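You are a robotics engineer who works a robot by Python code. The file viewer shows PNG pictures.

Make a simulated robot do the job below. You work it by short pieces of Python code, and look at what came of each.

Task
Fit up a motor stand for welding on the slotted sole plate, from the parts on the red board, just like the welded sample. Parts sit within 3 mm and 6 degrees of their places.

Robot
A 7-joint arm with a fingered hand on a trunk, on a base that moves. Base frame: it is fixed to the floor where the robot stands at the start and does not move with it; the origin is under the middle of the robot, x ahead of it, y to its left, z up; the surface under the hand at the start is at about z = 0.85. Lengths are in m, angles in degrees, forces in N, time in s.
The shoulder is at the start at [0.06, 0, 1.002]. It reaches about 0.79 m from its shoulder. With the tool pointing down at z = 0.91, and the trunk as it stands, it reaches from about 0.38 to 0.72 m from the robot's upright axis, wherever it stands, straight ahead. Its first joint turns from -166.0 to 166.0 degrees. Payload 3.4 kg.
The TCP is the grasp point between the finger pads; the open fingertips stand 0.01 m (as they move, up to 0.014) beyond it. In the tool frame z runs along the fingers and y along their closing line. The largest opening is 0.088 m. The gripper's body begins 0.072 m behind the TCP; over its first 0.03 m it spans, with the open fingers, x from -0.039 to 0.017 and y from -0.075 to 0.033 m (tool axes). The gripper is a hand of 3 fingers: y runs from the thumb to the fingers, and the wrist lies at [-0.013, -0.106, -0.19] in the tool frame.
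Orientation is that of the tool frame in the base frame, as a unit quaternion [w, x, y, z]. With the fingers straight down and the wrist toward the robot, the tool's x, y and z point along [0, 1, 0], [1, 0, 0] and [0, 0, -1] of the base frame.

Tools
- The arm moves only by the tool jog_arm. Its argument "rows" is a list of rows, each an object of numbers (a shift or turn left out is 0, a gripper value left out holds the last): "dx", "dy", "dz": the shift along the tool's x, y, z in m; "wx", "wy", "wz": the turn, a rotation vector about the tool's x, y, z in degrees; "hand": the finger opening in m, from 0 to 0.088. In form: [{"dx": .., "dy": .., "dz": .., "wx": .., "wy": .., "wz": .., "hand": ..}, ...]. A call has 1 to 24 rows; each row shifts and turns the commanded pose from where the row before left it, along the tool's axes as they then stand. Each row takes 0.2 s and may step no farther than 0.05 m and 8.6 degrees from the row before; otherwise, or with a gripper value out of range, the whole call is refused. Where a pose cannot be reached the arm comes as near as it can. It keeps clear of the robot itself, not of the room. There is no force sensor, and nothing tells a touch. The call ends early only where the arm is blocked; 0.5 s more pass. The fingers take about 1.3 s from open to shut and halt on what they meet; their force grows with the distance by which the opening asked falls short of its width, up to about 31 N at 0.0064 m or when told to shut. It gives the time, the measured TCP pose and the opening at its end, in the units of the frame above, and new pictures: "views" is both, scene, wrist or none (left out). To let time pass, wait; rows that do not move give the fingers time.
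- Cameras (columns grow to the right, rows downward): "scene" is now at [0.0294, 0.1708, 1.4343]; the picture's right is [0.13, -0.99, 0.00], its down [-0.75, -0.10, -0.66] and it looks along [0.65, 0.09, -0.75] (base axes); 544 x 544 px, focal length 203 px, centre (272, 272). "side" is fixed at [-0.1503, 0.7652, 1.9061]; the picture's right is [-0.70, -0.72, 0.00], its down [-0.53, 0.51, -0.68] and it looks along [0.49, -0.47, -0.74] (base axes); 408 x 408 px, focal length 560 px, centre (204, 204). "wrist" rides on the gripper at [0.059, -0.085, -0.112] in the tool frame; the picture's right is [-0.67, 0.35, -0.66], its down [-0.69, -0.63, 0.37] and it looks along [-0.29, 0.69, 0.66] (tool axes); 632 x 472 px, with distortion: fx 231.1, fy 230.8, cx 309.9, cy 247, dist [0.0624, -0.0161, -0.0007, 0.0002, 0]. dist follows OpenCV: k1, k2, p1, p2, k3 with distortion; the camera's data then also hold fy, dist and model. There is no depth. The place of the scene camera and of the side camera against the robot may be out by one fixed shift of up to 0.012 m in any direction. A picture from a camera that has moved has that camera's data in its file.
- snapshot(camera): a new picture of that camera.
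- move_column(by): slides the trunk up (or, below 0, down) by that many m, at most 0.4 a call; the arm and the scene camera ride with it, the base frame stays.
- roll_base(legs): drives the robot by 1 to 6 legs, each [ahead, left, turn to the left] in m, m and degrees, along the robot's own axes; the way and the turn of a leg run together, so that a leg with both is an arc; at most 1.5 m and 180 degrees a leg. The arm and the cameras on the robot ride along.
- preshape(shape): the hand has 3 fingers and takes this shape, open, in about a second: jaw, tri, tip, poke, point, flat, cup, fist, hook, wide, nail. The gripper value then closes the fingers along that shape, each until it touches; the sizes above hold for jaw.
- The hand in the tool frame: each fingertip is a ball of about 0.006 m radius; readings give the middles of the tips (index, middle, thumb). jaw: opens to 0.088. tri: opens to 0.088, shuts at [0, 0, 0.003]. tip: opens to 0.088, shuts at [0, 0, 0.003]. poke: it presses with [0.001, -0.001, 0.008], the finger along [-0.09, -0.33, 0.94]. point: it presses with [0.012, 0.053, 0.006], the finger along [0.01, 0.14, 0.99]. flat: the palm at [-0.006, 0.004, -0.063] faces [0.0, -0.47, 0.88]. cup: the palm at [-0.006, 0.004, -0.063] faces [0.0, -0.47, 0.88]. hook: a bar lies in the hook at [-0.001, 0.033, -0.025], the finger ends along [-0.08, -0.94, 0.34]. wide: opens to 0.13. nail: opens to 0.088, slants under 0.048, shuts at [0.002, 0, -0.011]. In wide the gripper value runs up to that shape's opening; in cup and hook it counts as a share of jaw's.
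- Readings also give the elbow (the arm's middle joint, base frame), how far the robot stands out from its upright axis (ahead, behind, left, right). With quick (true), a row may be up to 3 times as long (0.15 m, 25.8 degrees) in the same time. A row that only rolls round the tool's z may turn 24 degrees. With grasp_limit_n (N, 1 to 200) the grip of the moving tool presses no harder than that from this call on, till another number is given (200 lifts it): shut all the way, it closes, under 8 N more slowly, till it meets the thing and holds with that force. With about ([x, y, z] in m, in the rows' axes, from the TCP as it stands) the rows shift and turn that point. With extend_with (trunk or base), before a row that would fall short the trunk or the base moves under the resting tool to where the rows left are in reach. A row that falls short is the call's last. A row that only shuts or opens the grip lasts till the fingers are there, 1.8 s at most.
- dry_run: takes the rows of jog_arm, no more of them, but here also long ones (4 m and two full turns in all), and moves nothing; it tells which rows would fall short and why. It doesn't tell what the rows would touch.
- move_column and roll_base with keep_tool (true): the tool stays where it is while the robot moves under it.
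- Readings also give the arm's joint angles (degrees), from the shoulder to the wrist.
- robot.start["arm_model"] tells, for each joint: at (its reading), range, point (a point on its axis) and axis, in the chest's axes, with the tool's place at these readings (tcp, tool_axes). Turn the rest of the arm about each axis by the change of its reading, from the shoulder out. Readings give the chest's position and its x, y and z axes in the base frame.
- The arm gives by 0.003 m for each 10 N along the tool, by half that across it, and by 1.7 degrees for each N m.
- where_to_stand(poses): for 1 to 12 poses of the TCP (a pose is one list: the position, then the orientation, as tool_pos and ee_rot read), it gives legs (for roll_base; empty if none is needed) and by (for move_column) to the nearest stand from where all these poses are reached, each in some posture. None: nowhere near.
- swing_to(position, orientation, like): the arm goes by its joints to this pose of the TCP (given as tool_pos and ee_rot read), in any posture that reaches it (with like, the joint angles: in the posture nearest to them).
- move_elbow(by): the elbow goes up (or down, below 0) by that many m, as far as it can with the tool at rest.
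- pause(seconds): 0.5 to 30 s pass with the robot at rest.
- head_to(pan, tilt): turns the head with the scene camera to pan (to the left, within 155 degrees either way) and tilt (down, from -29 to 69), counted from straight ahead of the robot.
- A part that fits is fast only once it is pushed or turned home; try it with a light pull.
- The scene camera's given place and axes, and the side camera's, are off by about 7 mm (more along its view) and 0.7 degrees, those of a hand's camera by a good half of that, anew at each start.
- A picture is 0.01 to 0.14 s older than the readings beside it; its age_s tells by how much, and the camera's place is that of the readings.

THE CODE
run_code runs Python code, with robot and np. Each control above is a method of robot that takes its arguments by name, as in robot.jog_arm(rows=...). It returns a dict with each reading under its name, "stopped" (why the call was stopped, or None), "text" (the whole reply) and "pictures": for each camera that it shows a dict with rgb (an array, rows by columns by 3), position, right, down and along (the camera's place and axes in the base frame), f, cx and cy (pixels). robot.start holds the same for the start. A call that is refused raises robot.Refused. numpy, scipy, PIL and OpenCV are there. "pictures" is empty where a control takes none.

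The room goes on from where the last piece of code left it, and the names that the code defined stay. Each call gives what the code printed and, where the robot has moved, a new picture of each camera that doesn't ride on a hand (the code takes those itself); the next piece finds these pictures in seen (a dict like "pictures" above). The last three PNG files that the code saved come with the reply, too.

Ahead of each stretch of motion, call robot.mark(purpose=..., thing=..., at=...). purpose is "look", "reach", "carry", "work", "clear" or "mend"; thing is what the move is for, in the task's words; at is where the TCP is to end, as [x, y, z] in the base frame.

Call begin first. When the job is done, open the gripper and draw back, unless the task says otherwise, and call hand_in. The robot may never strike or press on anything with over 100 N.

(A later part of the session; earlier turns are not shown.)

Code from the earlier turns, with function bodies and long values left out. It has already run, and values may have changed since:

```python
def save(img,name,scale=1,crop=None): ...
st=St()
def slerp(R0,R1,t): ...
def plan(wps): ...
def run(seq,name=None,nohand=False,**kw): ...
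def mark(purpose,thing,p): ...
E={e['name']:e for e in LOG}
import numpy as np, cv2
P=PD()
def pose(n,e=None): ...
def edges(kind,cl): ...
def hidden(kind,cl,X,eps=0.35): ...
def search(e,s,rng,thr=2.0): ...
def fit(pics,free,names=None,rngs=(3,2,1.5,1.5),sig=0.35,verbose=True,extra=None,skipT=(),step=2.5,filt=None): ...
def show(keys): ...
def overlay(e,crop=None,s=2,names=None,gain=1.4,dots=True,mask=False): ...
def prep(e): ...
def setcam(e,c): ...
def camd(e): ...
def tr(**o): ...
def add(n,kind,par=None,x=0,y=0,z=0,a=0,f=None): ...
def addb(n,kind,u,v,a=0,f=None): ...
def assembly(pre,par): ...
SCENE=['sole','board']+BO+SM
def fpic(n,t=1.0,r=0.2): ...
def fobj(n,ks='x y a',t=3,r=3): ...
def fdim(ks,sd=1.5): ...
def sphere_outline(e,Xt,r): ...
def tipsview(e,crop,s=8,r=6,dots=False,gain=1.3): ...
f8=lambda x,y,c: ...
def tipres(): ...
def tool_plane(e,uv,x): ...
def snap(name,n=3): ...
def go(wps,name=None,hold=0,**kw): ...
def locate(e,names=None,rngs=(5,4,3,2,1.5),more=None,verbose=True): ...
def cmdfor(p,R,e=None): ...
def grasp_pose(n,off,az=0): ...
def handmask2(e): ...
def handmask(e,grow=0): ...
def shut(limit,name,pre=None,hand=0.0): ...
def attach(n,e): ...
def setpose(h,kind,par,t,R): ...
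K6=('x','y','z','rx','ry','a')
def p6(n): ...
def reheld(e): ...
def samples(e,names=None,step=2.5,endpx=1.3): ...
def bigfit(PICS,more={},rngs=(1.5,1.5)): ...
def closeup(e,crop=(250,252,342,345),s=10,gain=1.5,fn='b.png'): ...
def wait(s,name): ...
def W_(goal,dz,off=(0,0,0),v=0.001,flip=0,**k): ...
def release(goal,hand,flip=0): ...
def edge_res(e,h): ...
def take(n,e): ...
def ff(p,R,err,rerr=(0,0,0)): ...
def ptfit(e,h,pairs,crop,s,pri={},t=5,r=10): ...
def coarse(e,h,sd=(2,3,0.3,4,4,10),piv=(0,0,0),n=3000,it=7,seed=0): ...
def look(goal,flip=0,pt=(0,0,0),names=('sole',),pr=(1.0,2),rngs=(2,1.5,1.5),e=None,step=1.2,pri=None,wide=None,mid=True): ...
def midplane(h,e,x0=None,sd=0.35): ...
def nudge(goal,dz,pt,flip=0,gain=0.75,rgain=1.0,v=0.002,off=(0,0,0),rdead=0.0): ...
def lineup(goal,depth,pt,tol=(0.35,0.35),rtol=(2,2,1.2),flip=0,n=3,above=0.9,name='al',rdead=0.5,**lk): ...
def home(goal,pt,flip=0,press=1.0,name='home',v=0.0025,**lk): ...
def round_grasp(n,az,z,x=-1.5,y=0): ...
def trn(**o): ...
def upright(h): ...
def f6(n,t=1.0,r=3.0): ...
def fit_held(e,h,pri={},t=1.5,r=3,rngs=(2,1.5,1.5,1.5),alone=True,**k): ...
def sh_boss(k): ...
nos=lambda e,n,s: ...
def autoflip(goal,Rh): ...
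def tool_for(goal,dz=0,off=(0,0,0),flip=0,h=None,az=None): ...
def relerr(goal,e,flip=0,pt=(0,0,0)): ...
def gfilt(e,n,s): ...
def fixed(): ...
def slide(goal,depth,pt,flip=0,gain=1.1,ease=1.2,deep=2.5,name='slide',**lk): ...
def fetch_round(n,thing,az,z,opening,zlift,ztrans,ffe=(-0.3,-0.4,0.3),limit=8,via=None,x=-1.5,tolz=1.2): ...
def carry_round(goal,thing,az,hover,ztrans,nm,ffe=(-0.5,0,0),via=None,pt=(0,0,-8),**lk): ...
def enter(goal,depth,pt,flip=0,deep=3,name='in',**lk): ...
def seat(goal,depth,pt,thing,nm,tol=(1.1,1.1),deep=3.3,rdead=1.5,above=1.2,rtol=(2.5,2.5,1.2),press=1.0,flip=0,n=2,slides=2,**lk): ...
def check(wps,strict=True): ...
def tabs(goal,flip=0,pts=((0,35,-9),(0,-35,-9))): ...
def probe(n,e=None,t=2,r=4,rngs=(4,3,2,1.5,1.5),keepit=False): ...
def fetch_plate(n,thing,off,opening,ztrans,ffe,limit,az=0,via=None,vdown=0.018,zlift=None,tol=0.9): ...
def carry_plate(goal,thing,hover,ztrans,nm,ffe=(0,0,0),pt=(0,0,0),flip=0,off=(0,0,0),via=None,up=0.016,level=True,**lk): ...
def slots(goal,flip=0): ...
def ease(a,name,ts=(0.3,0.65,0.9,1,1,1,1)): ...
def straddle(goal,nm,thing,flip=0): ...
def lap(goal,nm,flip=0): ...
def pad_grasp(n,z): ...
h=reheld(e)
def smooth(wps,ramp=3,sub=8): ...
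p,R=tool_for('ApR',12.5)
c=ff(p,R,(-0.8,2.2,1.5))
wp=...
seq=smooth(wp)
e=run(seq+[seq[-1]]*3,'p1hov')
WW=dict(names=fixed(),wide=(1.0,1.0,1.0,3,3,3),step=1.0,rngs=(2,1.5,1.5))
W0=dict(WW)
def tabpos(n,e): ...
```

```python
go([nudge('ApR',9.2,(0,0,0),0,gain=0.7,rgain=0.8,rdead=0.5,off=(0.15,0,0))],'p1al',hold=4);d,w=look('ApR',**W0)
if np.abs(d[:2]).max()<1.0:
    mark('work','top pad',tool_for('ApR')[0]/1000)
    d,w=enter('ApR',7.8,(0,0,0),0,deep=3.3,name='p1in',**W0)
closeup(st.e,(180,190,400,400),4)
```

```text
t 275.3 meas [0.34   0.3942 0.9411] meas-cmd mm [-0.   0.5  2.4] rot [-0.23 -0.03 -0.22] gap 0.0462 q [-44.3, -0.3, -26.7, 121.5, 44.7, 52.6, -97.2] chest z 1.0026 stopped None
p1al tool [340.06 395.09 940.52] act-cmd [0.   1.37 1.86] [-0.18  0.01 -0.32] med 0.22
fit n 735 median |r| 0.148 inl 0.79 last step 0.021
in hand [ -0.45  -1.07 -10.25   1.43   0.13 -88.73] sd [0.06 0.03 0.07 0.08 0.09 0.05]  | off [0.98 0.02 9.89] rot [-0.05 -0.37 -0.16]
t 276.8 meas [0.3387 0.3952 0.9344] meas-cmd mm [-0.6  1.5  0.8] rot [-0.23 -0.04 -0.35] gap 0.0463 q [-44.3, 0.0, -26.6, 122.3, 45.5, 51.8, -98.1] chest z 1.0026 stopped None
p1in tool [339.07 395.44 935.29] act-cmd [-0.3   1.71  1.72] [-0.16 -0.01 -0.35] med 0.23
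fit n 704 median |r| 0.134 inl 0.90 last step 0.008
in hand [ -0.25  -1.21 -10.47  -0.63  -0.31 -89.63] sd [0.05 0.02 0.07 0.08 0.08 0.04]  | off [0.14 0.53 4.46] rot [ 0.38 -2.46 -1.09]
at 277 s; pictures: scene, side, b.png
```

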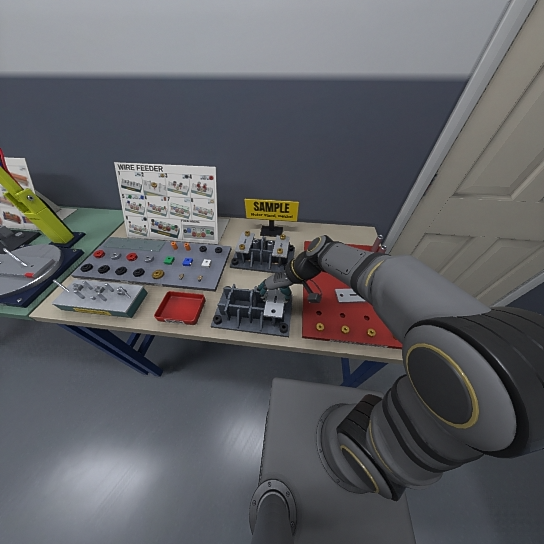

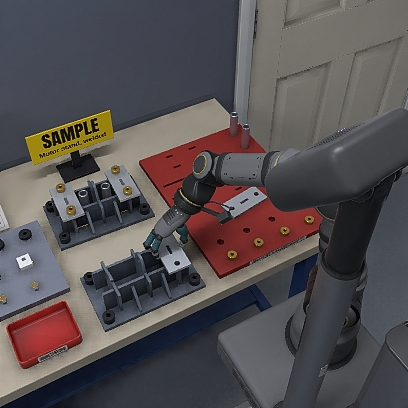

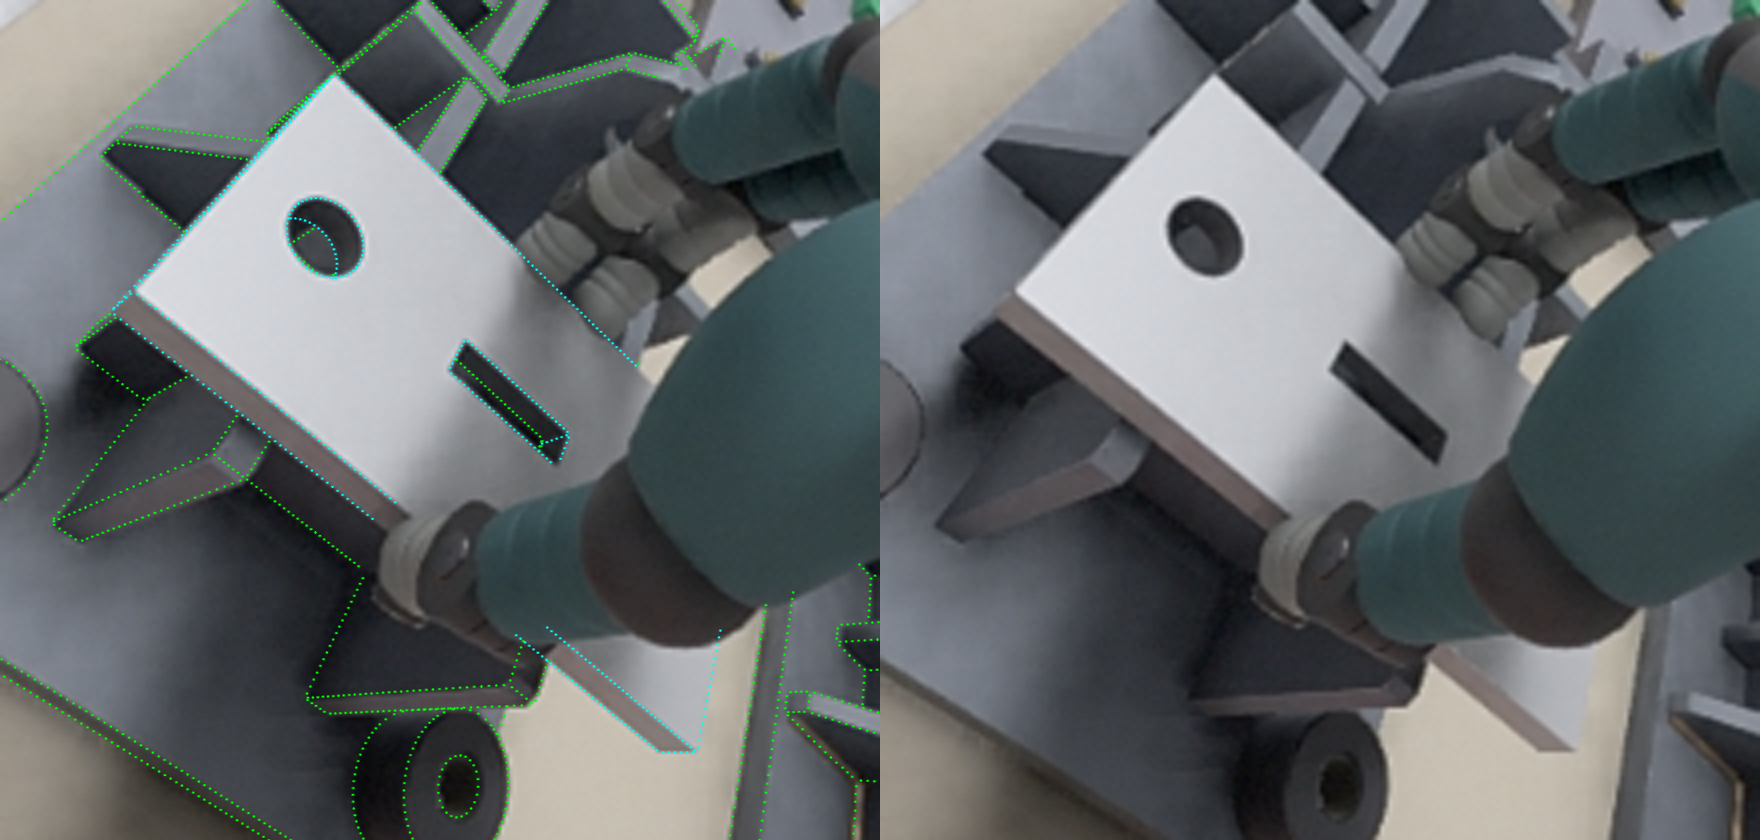

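```python
d,w=home('ApR',(0,0,0),0,press=1.2,name='p1home',**W0)
closeup(st.e,(180,190,400,400),4)
gp,gR=pad_grasp('p2',11.0);print(gp,np.degrees(np.arctan2(gR[1,1],gR[0,1])))
```

```text
t 278.4 meas [0.3381 0.3952 0.9308] meas-cmd mm [-1.2  1.7  2.9] rot [-0.23 -0.03 -0.22] gap 0.0462 q [-44.2, 0.6, -26.6, 122.7, 46.3, 51.4, -99.2] chest z 1.0026 stopped None
p1home tool [338.74 395.71 930.49] act-cmd [-0.56  2.25  2.58] [-0.2   0.05 -0.31] med 0.23
fit n 692 median |r| 0.111 inl 0.87 last step 0.006
in hand [ -0.43  -1.32 -10.28   1.63  -0.08 -88.65] sd [0.06 0.03 0.07 0.08 0.08 0.05]  | off [-0.11  0.62 -0.16] rot [ 0.15 -0.13 -0.07]
[426.633  143.7635 877.0918] 8.880853202816908
at 278 s; pictures: scene, side, b.png
```

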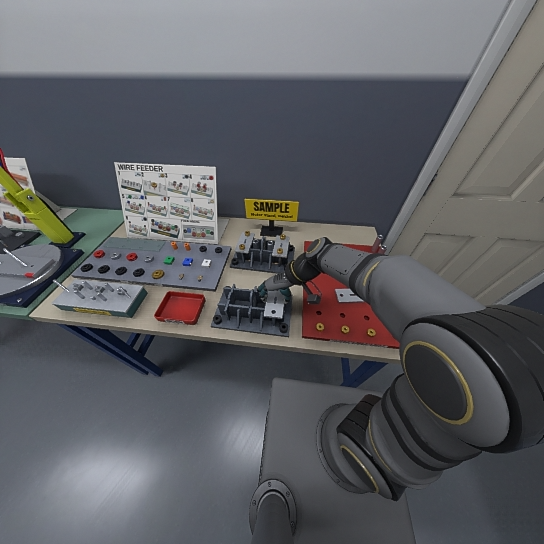

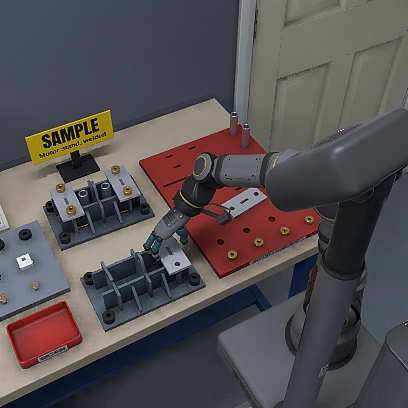

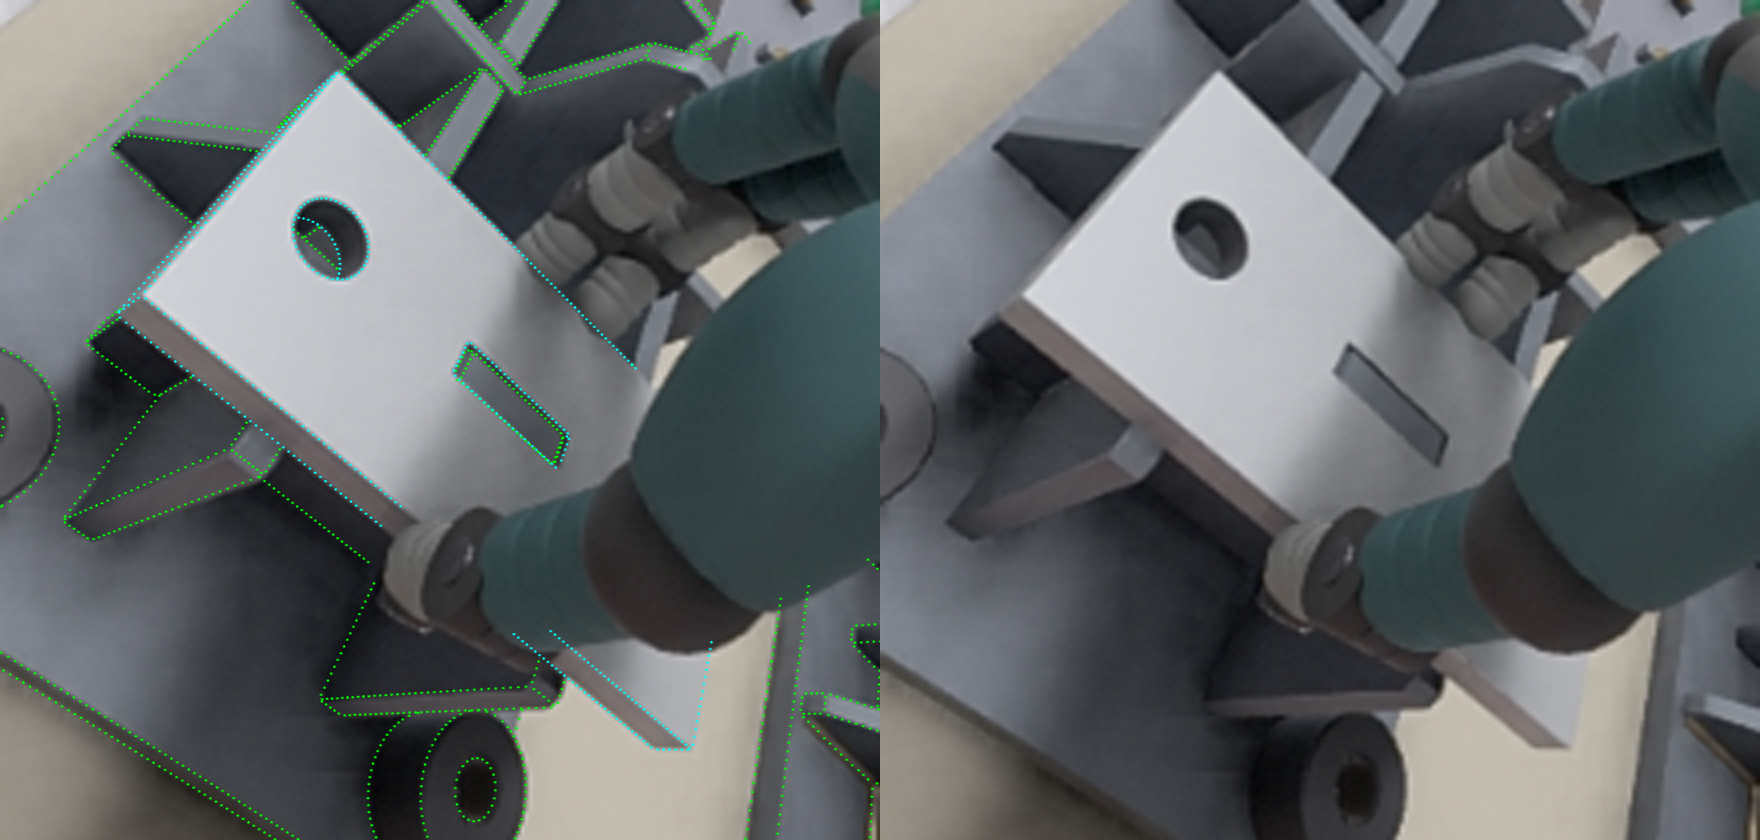

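```python
c=ff(gp,gR,(-1.0,0.5,2.0))
mark('clear','top pad',[st.p[0],st.p[1],0.955])
release('ApR',0.062)
wp=[dict(p=[st.p[0],st.p[1]-0.002,0.96],v=0.015,r=0.015),dict(p=[c['p'][0],c['p'][1],0.935],R=gR,hand=0.066,r=0.03,v=0.035),dict(**c,v=0.015)]
check(wp);mark('reach','top pad',pad_grasp('p2',8)[0]/1000)
e=go(wp,'p2pre',hold=4);p,R=locate(e,more=fobj('p2','x y a',0.3,0.3));gp,gR=pad_grasp('p2',7.3);d=gp-p;print('to go',np.round(d,2),np.round(e['tips']*1000,1).tolist())
save(overlay(e,s=2),'a.png')
```

```text
t 279.8 meas [0.3391 0.396  0.9298] meas-cmd mm [-0.2  2.5  1.9] rot [-0.23 -0.03 -0.22] gap 0.0632 q [-44.2, 0.8, -26.5, 122.7, 46.5, 51.3, -99.3] chest z 1.0026 stopped None
16 rows: every row is in reach
t 283.9 meas [0.4268 0.1443 0.8767] meas-cmd mm [-0.8  1.   1.6] rot [-0.13  0.06 -0.21] gap 0.0661 q [-19.2, 3.7, -35.0, 131.9, 60.7, 19.1, -78.2] chest z 1.0026 stopped None
fit n 645 median |r| 0.108 inl 0.92 last step 0.030
p2pre tool [427.12 144.38 876.69] act-cmd [-0.51  1.12  1.6 ] [-0.13  0.11 -0.25] act-read [-0.31  0.68  0.09 -0.03 -0.02 -0.02]
to go [-0.37 -0.6  -3.3 ] [[6.7, 37.5, 4.6], [-9.8, 39.1, 3.3], [0.3, -39.7, 2.9]]
at 284 s; pictures: scene, side, a.png
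```

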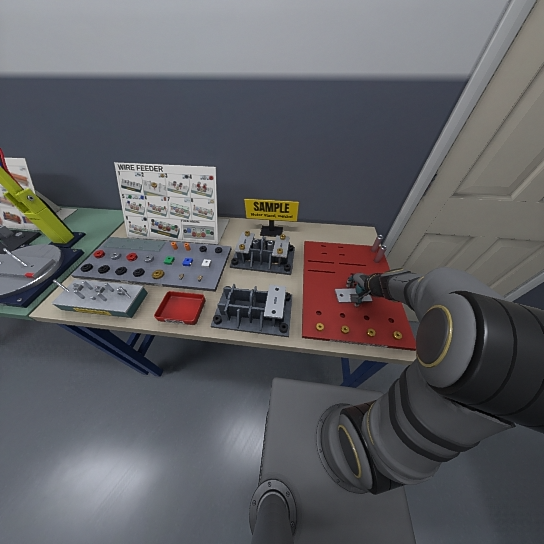

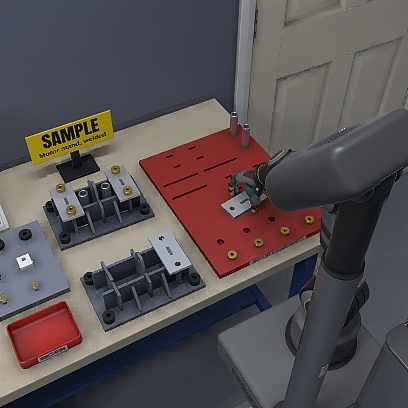

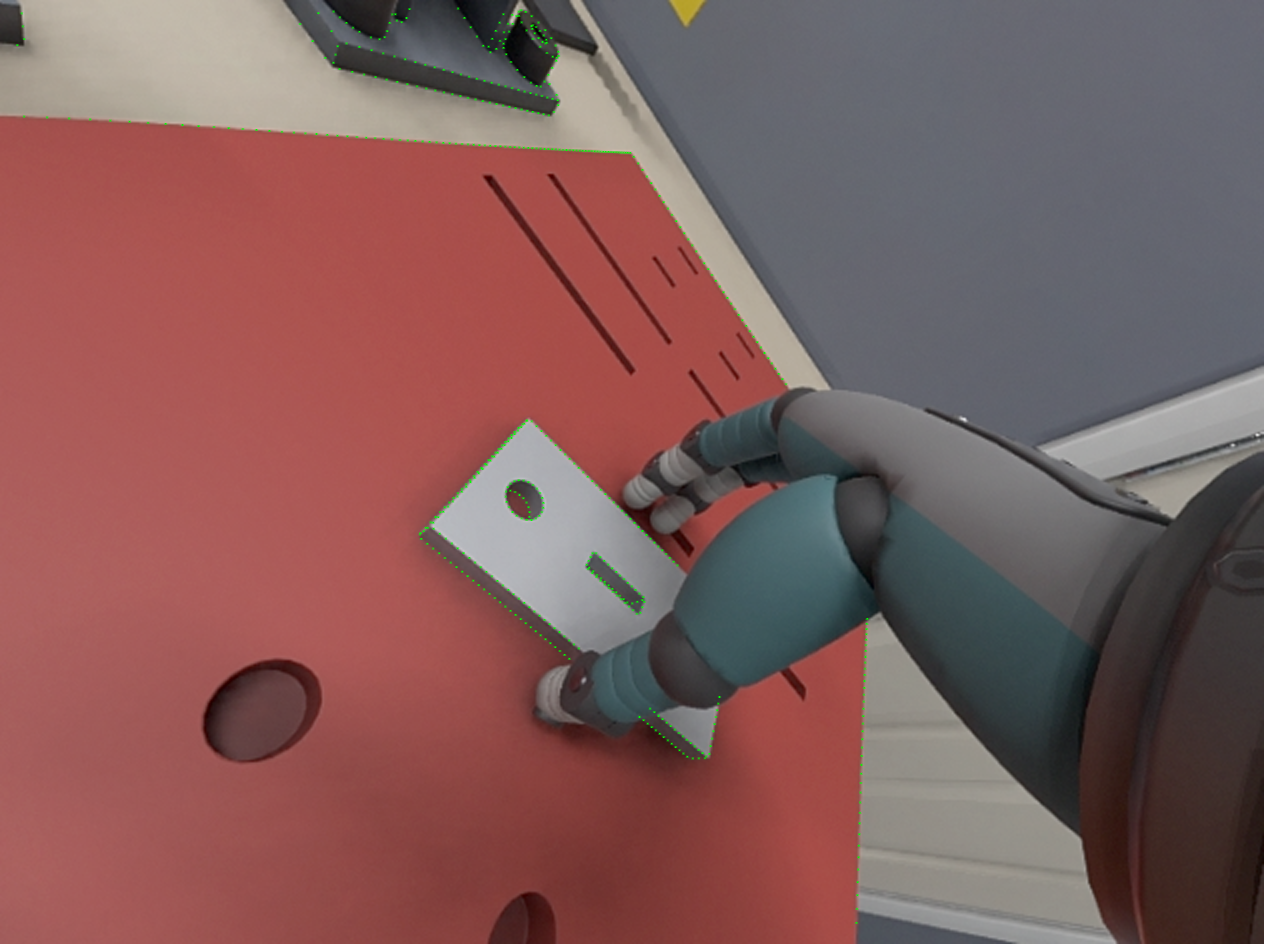

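```python
p1_=st.p+np.array([d[0]*0.6,d[1]*0.6,d[2]*1.0])/1000
seq=[(st.p*0.4+p1_*0.6,st.R,0.066),(p1_,st.R,0.062),(p1_,st.R,0.062),(p1_,st.R,0.0),(p1_,st.R,0.0)]
e=run(seq,'p2grip',grasp_limit_n=12);locate(e,[k for k in SCENE if k!='p2']);h=take('p2',e);st.pri={}
fit_held(e,h,filt=gfilt);print(np.round(e['tips']*1000,1).tolist())
closeup(e,(180,190,400,400),4)
```

```text
t 285.6 meas [0.426  0.146  0.8747] meas-cmd mm [-1.4  3.1  2.9] rot [-0.    0.26 -0.37] gap 0.0507 q [-19.1, 4.0, -34.9, 132.0, 61.7, 19.0, -78.9] chest z 1.0023 stopped None
fit n 349 median |r| 0.098 inl 0.96 last step 0.008
p2grip tool [426.95 144.97 875.52] act-cmd [-0.46  2.07  3.73] [-0.06  0.1  -0.28] act-read [ 0.8  -0.1   0.78 -0.03 -0.07  0.07]
in hand [ -0.5   -2.34  -9.43   0.05   0.79 -89.73]
fit n 618 median |r| 0.120 inl 0.86 last step 0.002
p2@p2grip [ -1.49  -2.44  -9.53  -0.25   0.53 -89.8 ] [0.06 0.03 0.07 0.08 0.08 0.05]
[[4.6, 29.7, 2.9], [-9.0, 30.9, 3.5], [-1.1, -34.7, 2.9]]
at 286 s; pictures: scene, side, b.png
```

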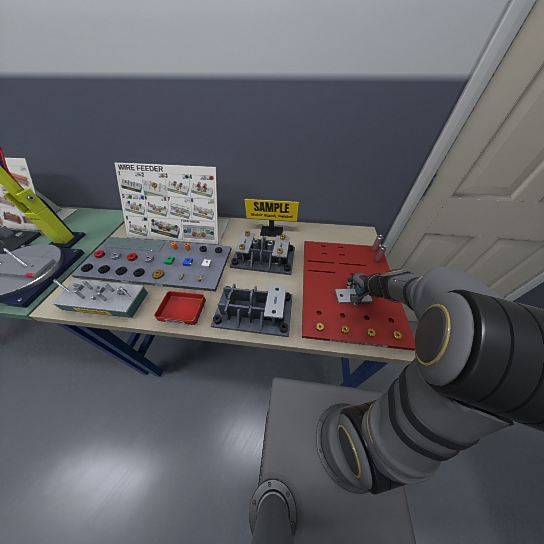

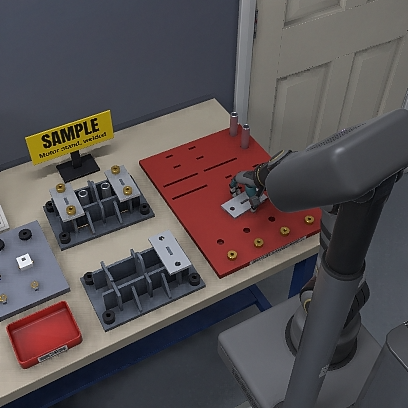

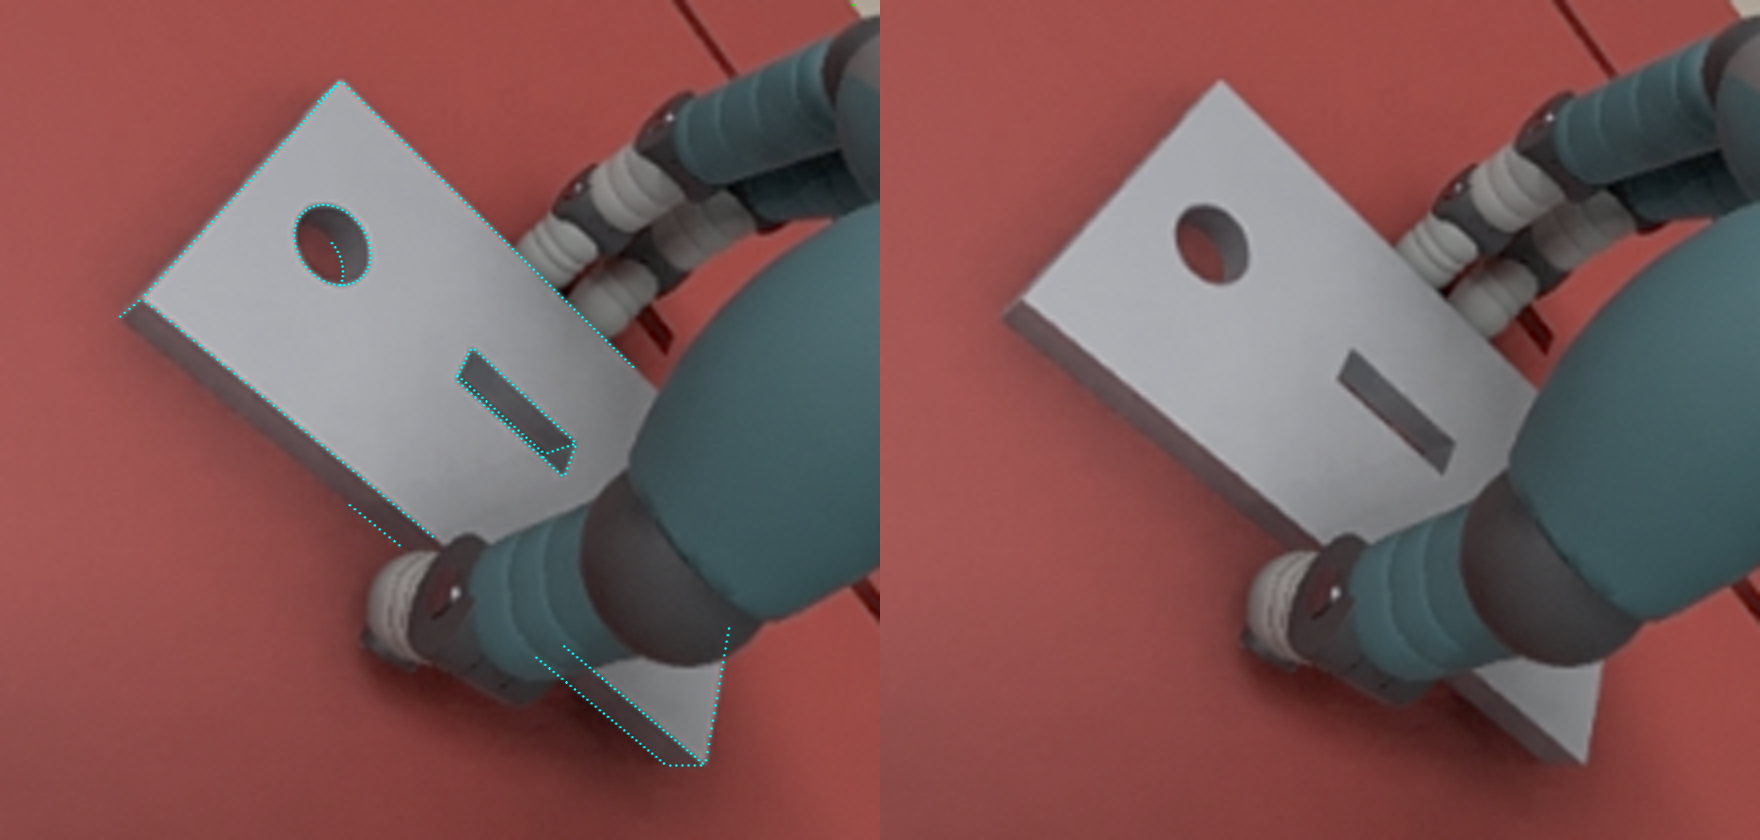

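```python
mark('carry','top pad',pose('ApL')[0]/1000+[0,0,0.01])
p0=st.p.copy()
e=run([(p0+[0,0,z/1000],st.R,0.0) for z in (1.2,1.8,1.8,1.8,1.8)],'p2ease')
h=reheld(e);locate(e,[k for k in SCENE]);fit_held(e,h,filt=gfilt);print(np.round(e['tips']*1000,1).tolist(),np.round(pose(h,e)[0],2))
if st.last['finger_gap']<0.0485:
    e=go([dict(p=p0+[0,0,0.008],v=0.003)],'p2up',hold=2)
    h=reheld(e);locate(e,[k for k in SCENE]);fit_held(e,h,filt=gfilt);print(np.round(e['tips']*1000,1).tolist(),np.round(pose(h,e)[0],2))
closeup(e,(180,190,400,400),4)
```

```text
t 286.9 meas [0.4258 0.1438 0.8756] meas-cmd mm [-1.6  0.9  2. ] rot [-0.13  0.48 -0.21] gap 0.0464 q [-19.1, 4.0, -35.0, 131.8, 60.7, 19.2, -78.1] chest z 1.0023 stopped None
fit n 344 median |r| 0.079 inl 0.96 last step 0.016
p2ease tool [426.29 144.05 875.68] act-cmd [-1.12  1.15  2.09] [-0.12  0.34 -0.25] act-read [-0.06  0.33  0.07 -0.03 -0.02 -0.01]
fit n 624 median |r| 0.127 inl 0.87 last step 0.008
p2@p2ease [ -0.99  -1.69  -9.76  -0.34   0.16 -89.76] [0.06 0.03 0.07 0.08 0.09 0.05]
[[5.6, 27.8, 3.3], [-9.6, 28.6, 2.7], [-0.2, -31.3, 1.2]] [425.66 142.23 865.91]
t 288.0 meas [0.4287 0.1434 0.88  ] meas-cmd mm [1.3 0.5 0.2] rot [-0.13  0.06 -0.21] gap 0.0461 q [-19.4, 2.9, -35.2, 131.8, 58.1, 19.2, -75.7] chest z 1.0019 stopped None
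fit n 358 median |r| 0.087 inl 0.94 last step 0.023
p2up tool [427.24 144.22 880.24] act-cmd [-0.17  1.32  0.45] [-0.12  0.12 -0.26] act-read [-1.26  0.53  0.06 -0.02  0.04  0.03]
fit n 610 median |r| 0.108 inl 0.85 last step 0.009
p2@p2up [ -0.45  -1.91 -10.48   0.16  -0.21 -90.41] [0.06 0.03 0.07 0.08 0.09 0.05]
[[5.7, 28.9, 3.4], [-10.5, 29.4, 3.9], [0.2, -30.8, 3.4]] [427.22 142.26 869.76]
at 288 s; pictures: scene, side, b.png
```

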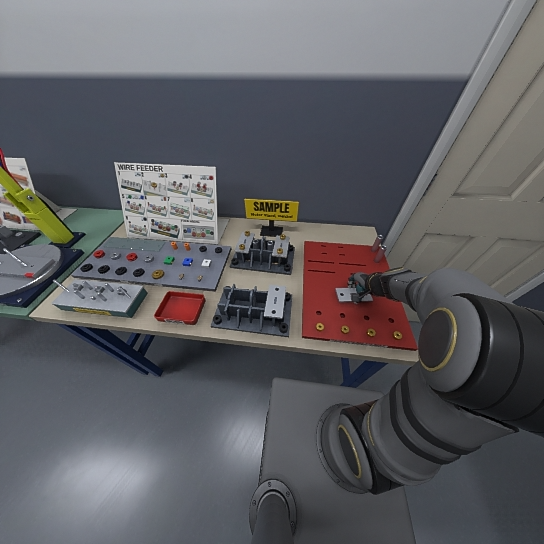

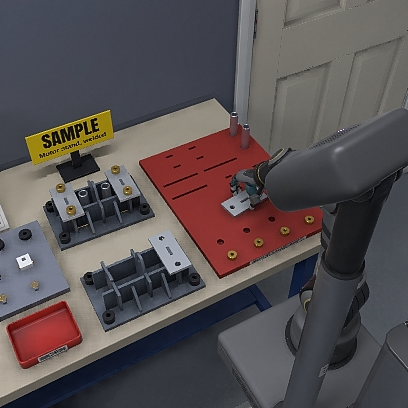

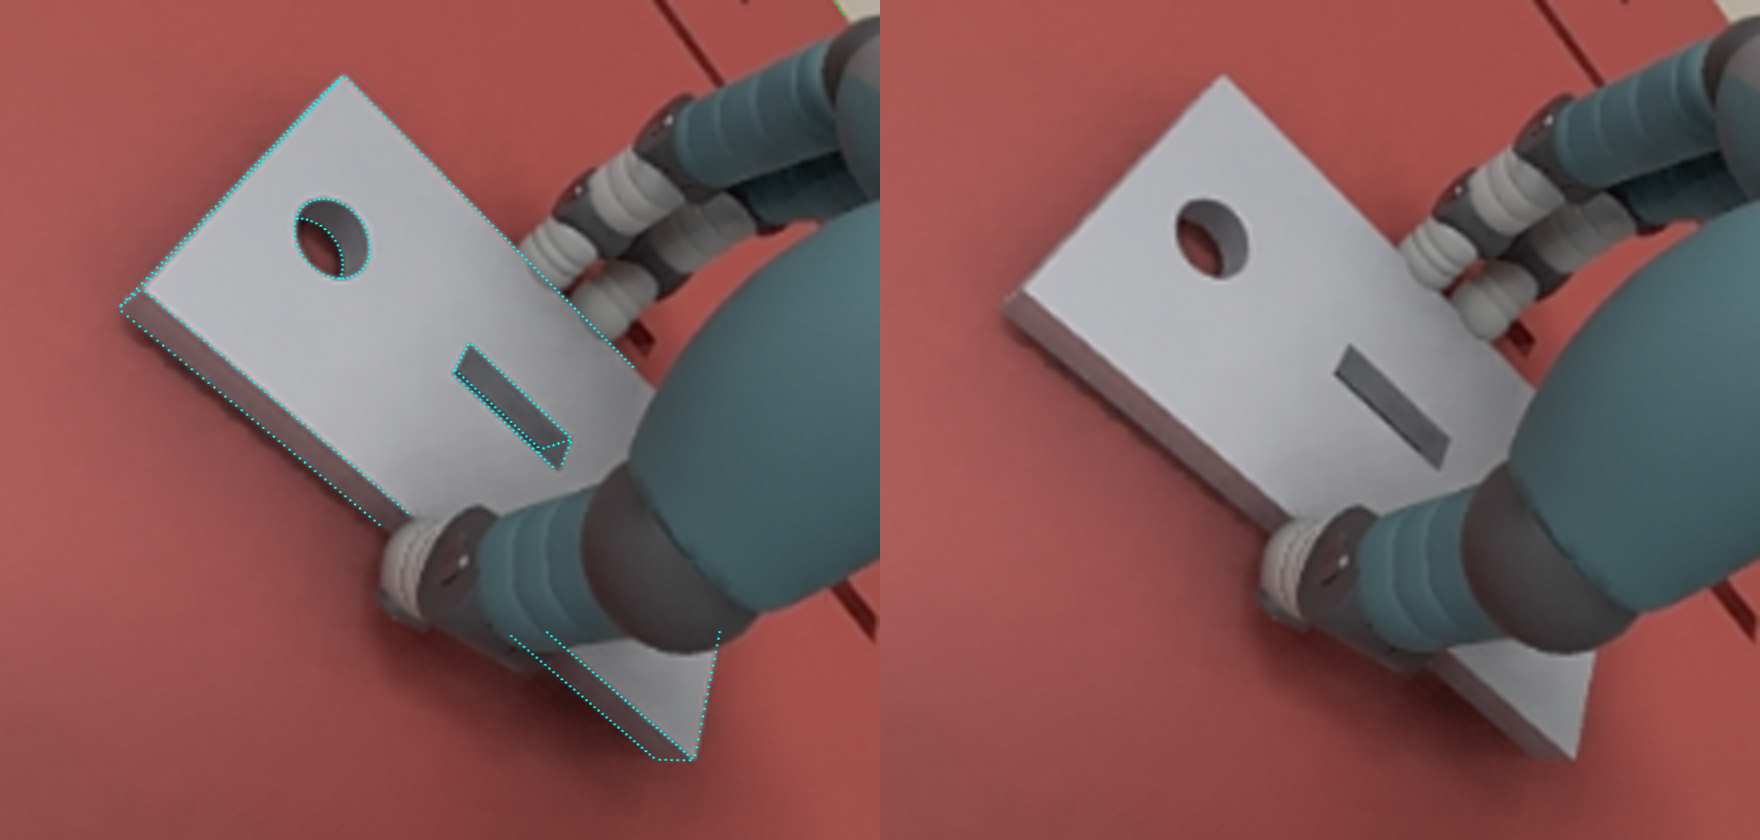

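```python
p,R=tool_for('ApL',13);c=ff(p,R,(-0.3,1.8,1.2));print(c['p'],np.degrees(np.arctan2(R[1,1],R[0,1])))
wp=[dict(p=[0.425,0.150,0.915],v=0.022,r=0.03),dict(p=[0.378,0.33,0.979],R=slerp(st.R,c['R'],0.58),v=0.029,r=0.06),dict(p=[c['p'][0],c['p'][1],0.979],R=c['R'],v=0.029,r=0.017),dict(**c,v=0.014)]
check(wp);seq=smooth(wp);print(len(seq),[round(float(np.linalg.norm(b[0]-a[0])*1000)) for a,b in zip(seq[:-1],seq[1:])])
print(np.round([s[0]*1000 for s in seq[-9:]]))
assert len(seq)<=23
mark('carry','top pad',tool_for('ApL')[0]/1000)
e=run(seq+[seq[-1]]*(24-len(seq)),'p2hov')
WW=dict(names=fixed(),wide=(1.0,1.0,1.0,3,3,3),step=1.0,rngs=(2,1.5,1.5));W0=dict(WW);W0.pop('wide')
d,w=look('ApL',**WW);print(np.round(st.e['tips']*1000,1).tolist())
closeup(e,(180,190,400,400),4)
```

```text
[0.3411 0.5332 0.9427] 89.4816401180211
18 rows: every row is in reach
21 [11, 16, 27, 28, 28, 28, 28, 28, 28, 28, 28, 28, 28, 28, 28, 28, 15, 10, 7, 3]
[[362. 416. 979.]
 [357. 444. 979.]
 [352. 472. 979.]
 [347. 500. 979.]
 [342. 527. 977.]
 [341. 533. 963.]
 [341. 533. 953.]
 [341. 533. 946.]
 [341. 533. 943.]]
t 293.4 meas [0.3413 0.5353 0.9456] meas-cmd mm [0.2 2.1 2.9] rot [-0.23 -0.02 -0.35] gap 0.0003 q [-48.3, 14.6, -12.4, 102.6, 44.6, 47.8, -79.0] chest z 1.0018 stopped None
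p2hov tool [341.06 535.47 945.25] act-cmd [-0.02  2.28  2.56] [-0.39 -0.07 -0.44] med 0.25
coarse [ -2.93  -5.11 -11.98  -8.3    5.62 -90.62] score 0.20
fit n 282 median |r| 0.525 inl 0.49 last step 0.432
in hand [ -2.5   -5.79 -12.68  -9.91   5.67 -92.09] sd [0.14 0.05 0.14 0.25 0.21 0.14]  | off [ 4.17 -1.68 12.2 ] rot [ -6.08 -10.25  -2.08]
[[4.7, 2.2, 2.5], [-10.9, 4.6, 2.1], [-2.3, -1.1, 1.8]]
at 293 s; pictures: scene, side, b.png
```

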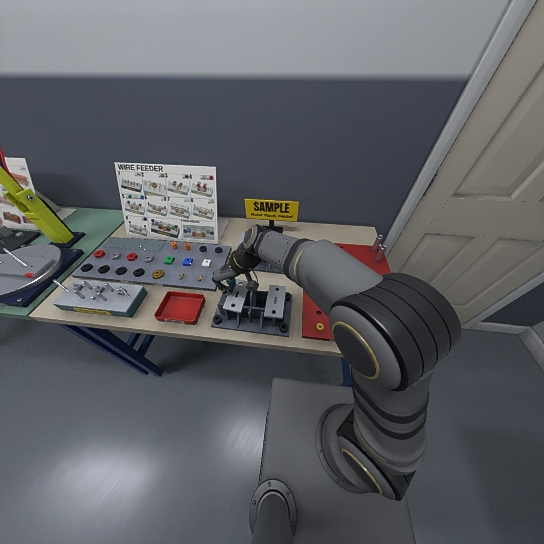

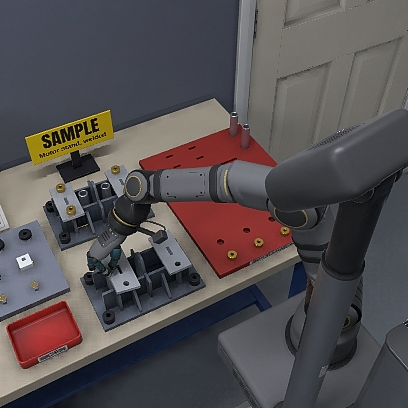

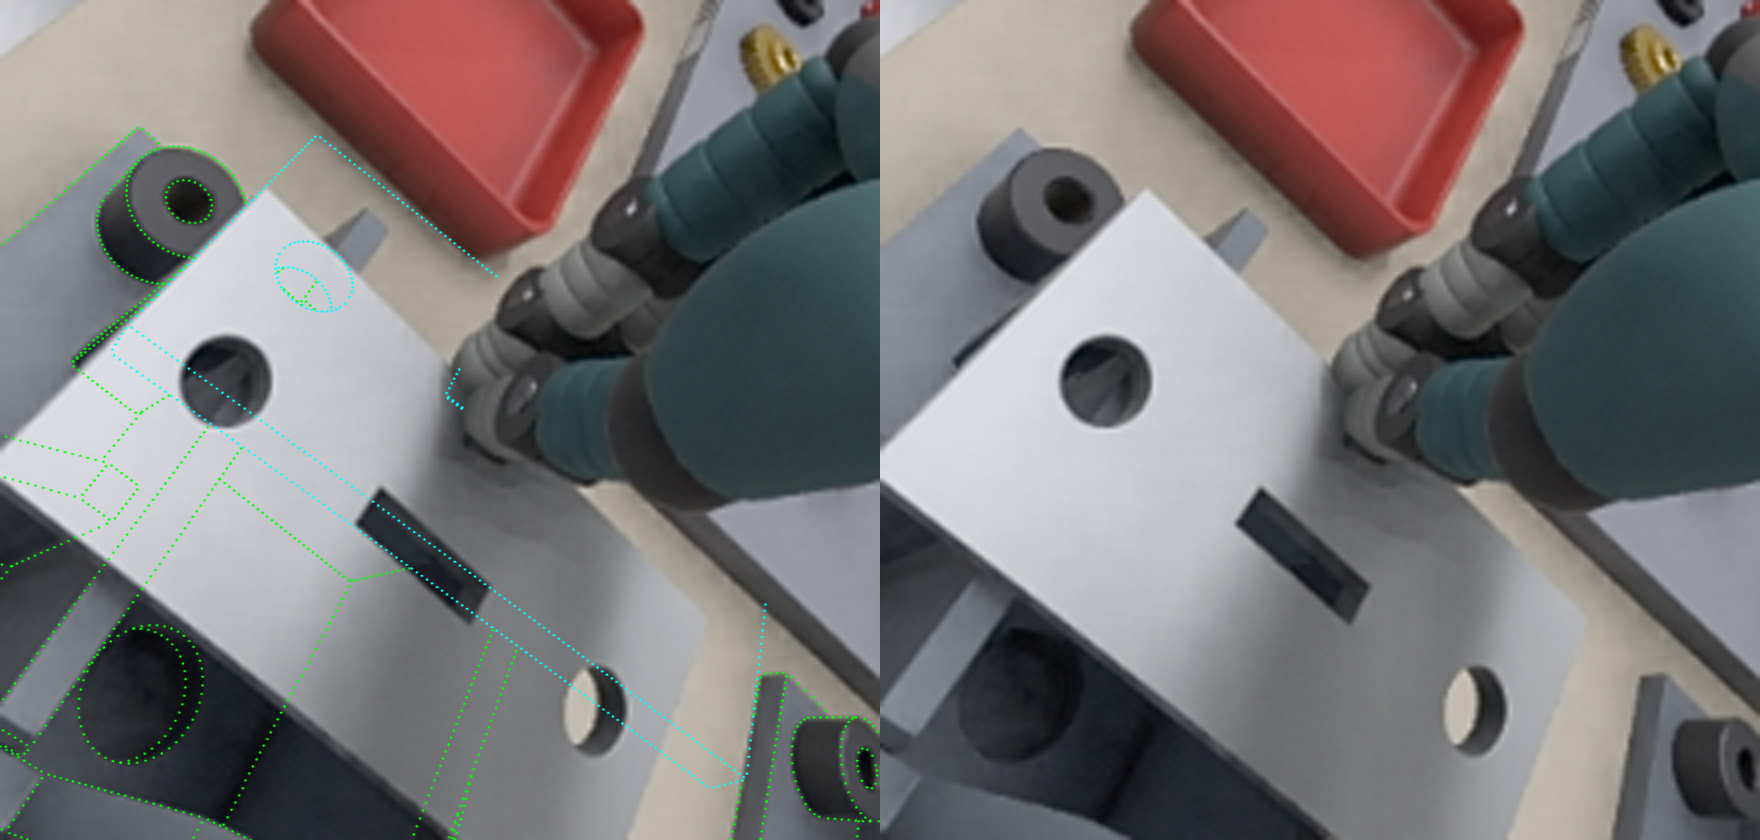

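```python
e=st.e;save(overlay(e,s=2,dots=False),'a.png')
save(seen['side']['rgb'],'b.png',8,(80,220,220,340));save(seen['scene']['rgb'],'c.png',10,(200,255,310,345))
```

```text
at 293 s; pictures: a.png, b.png, c.png
```

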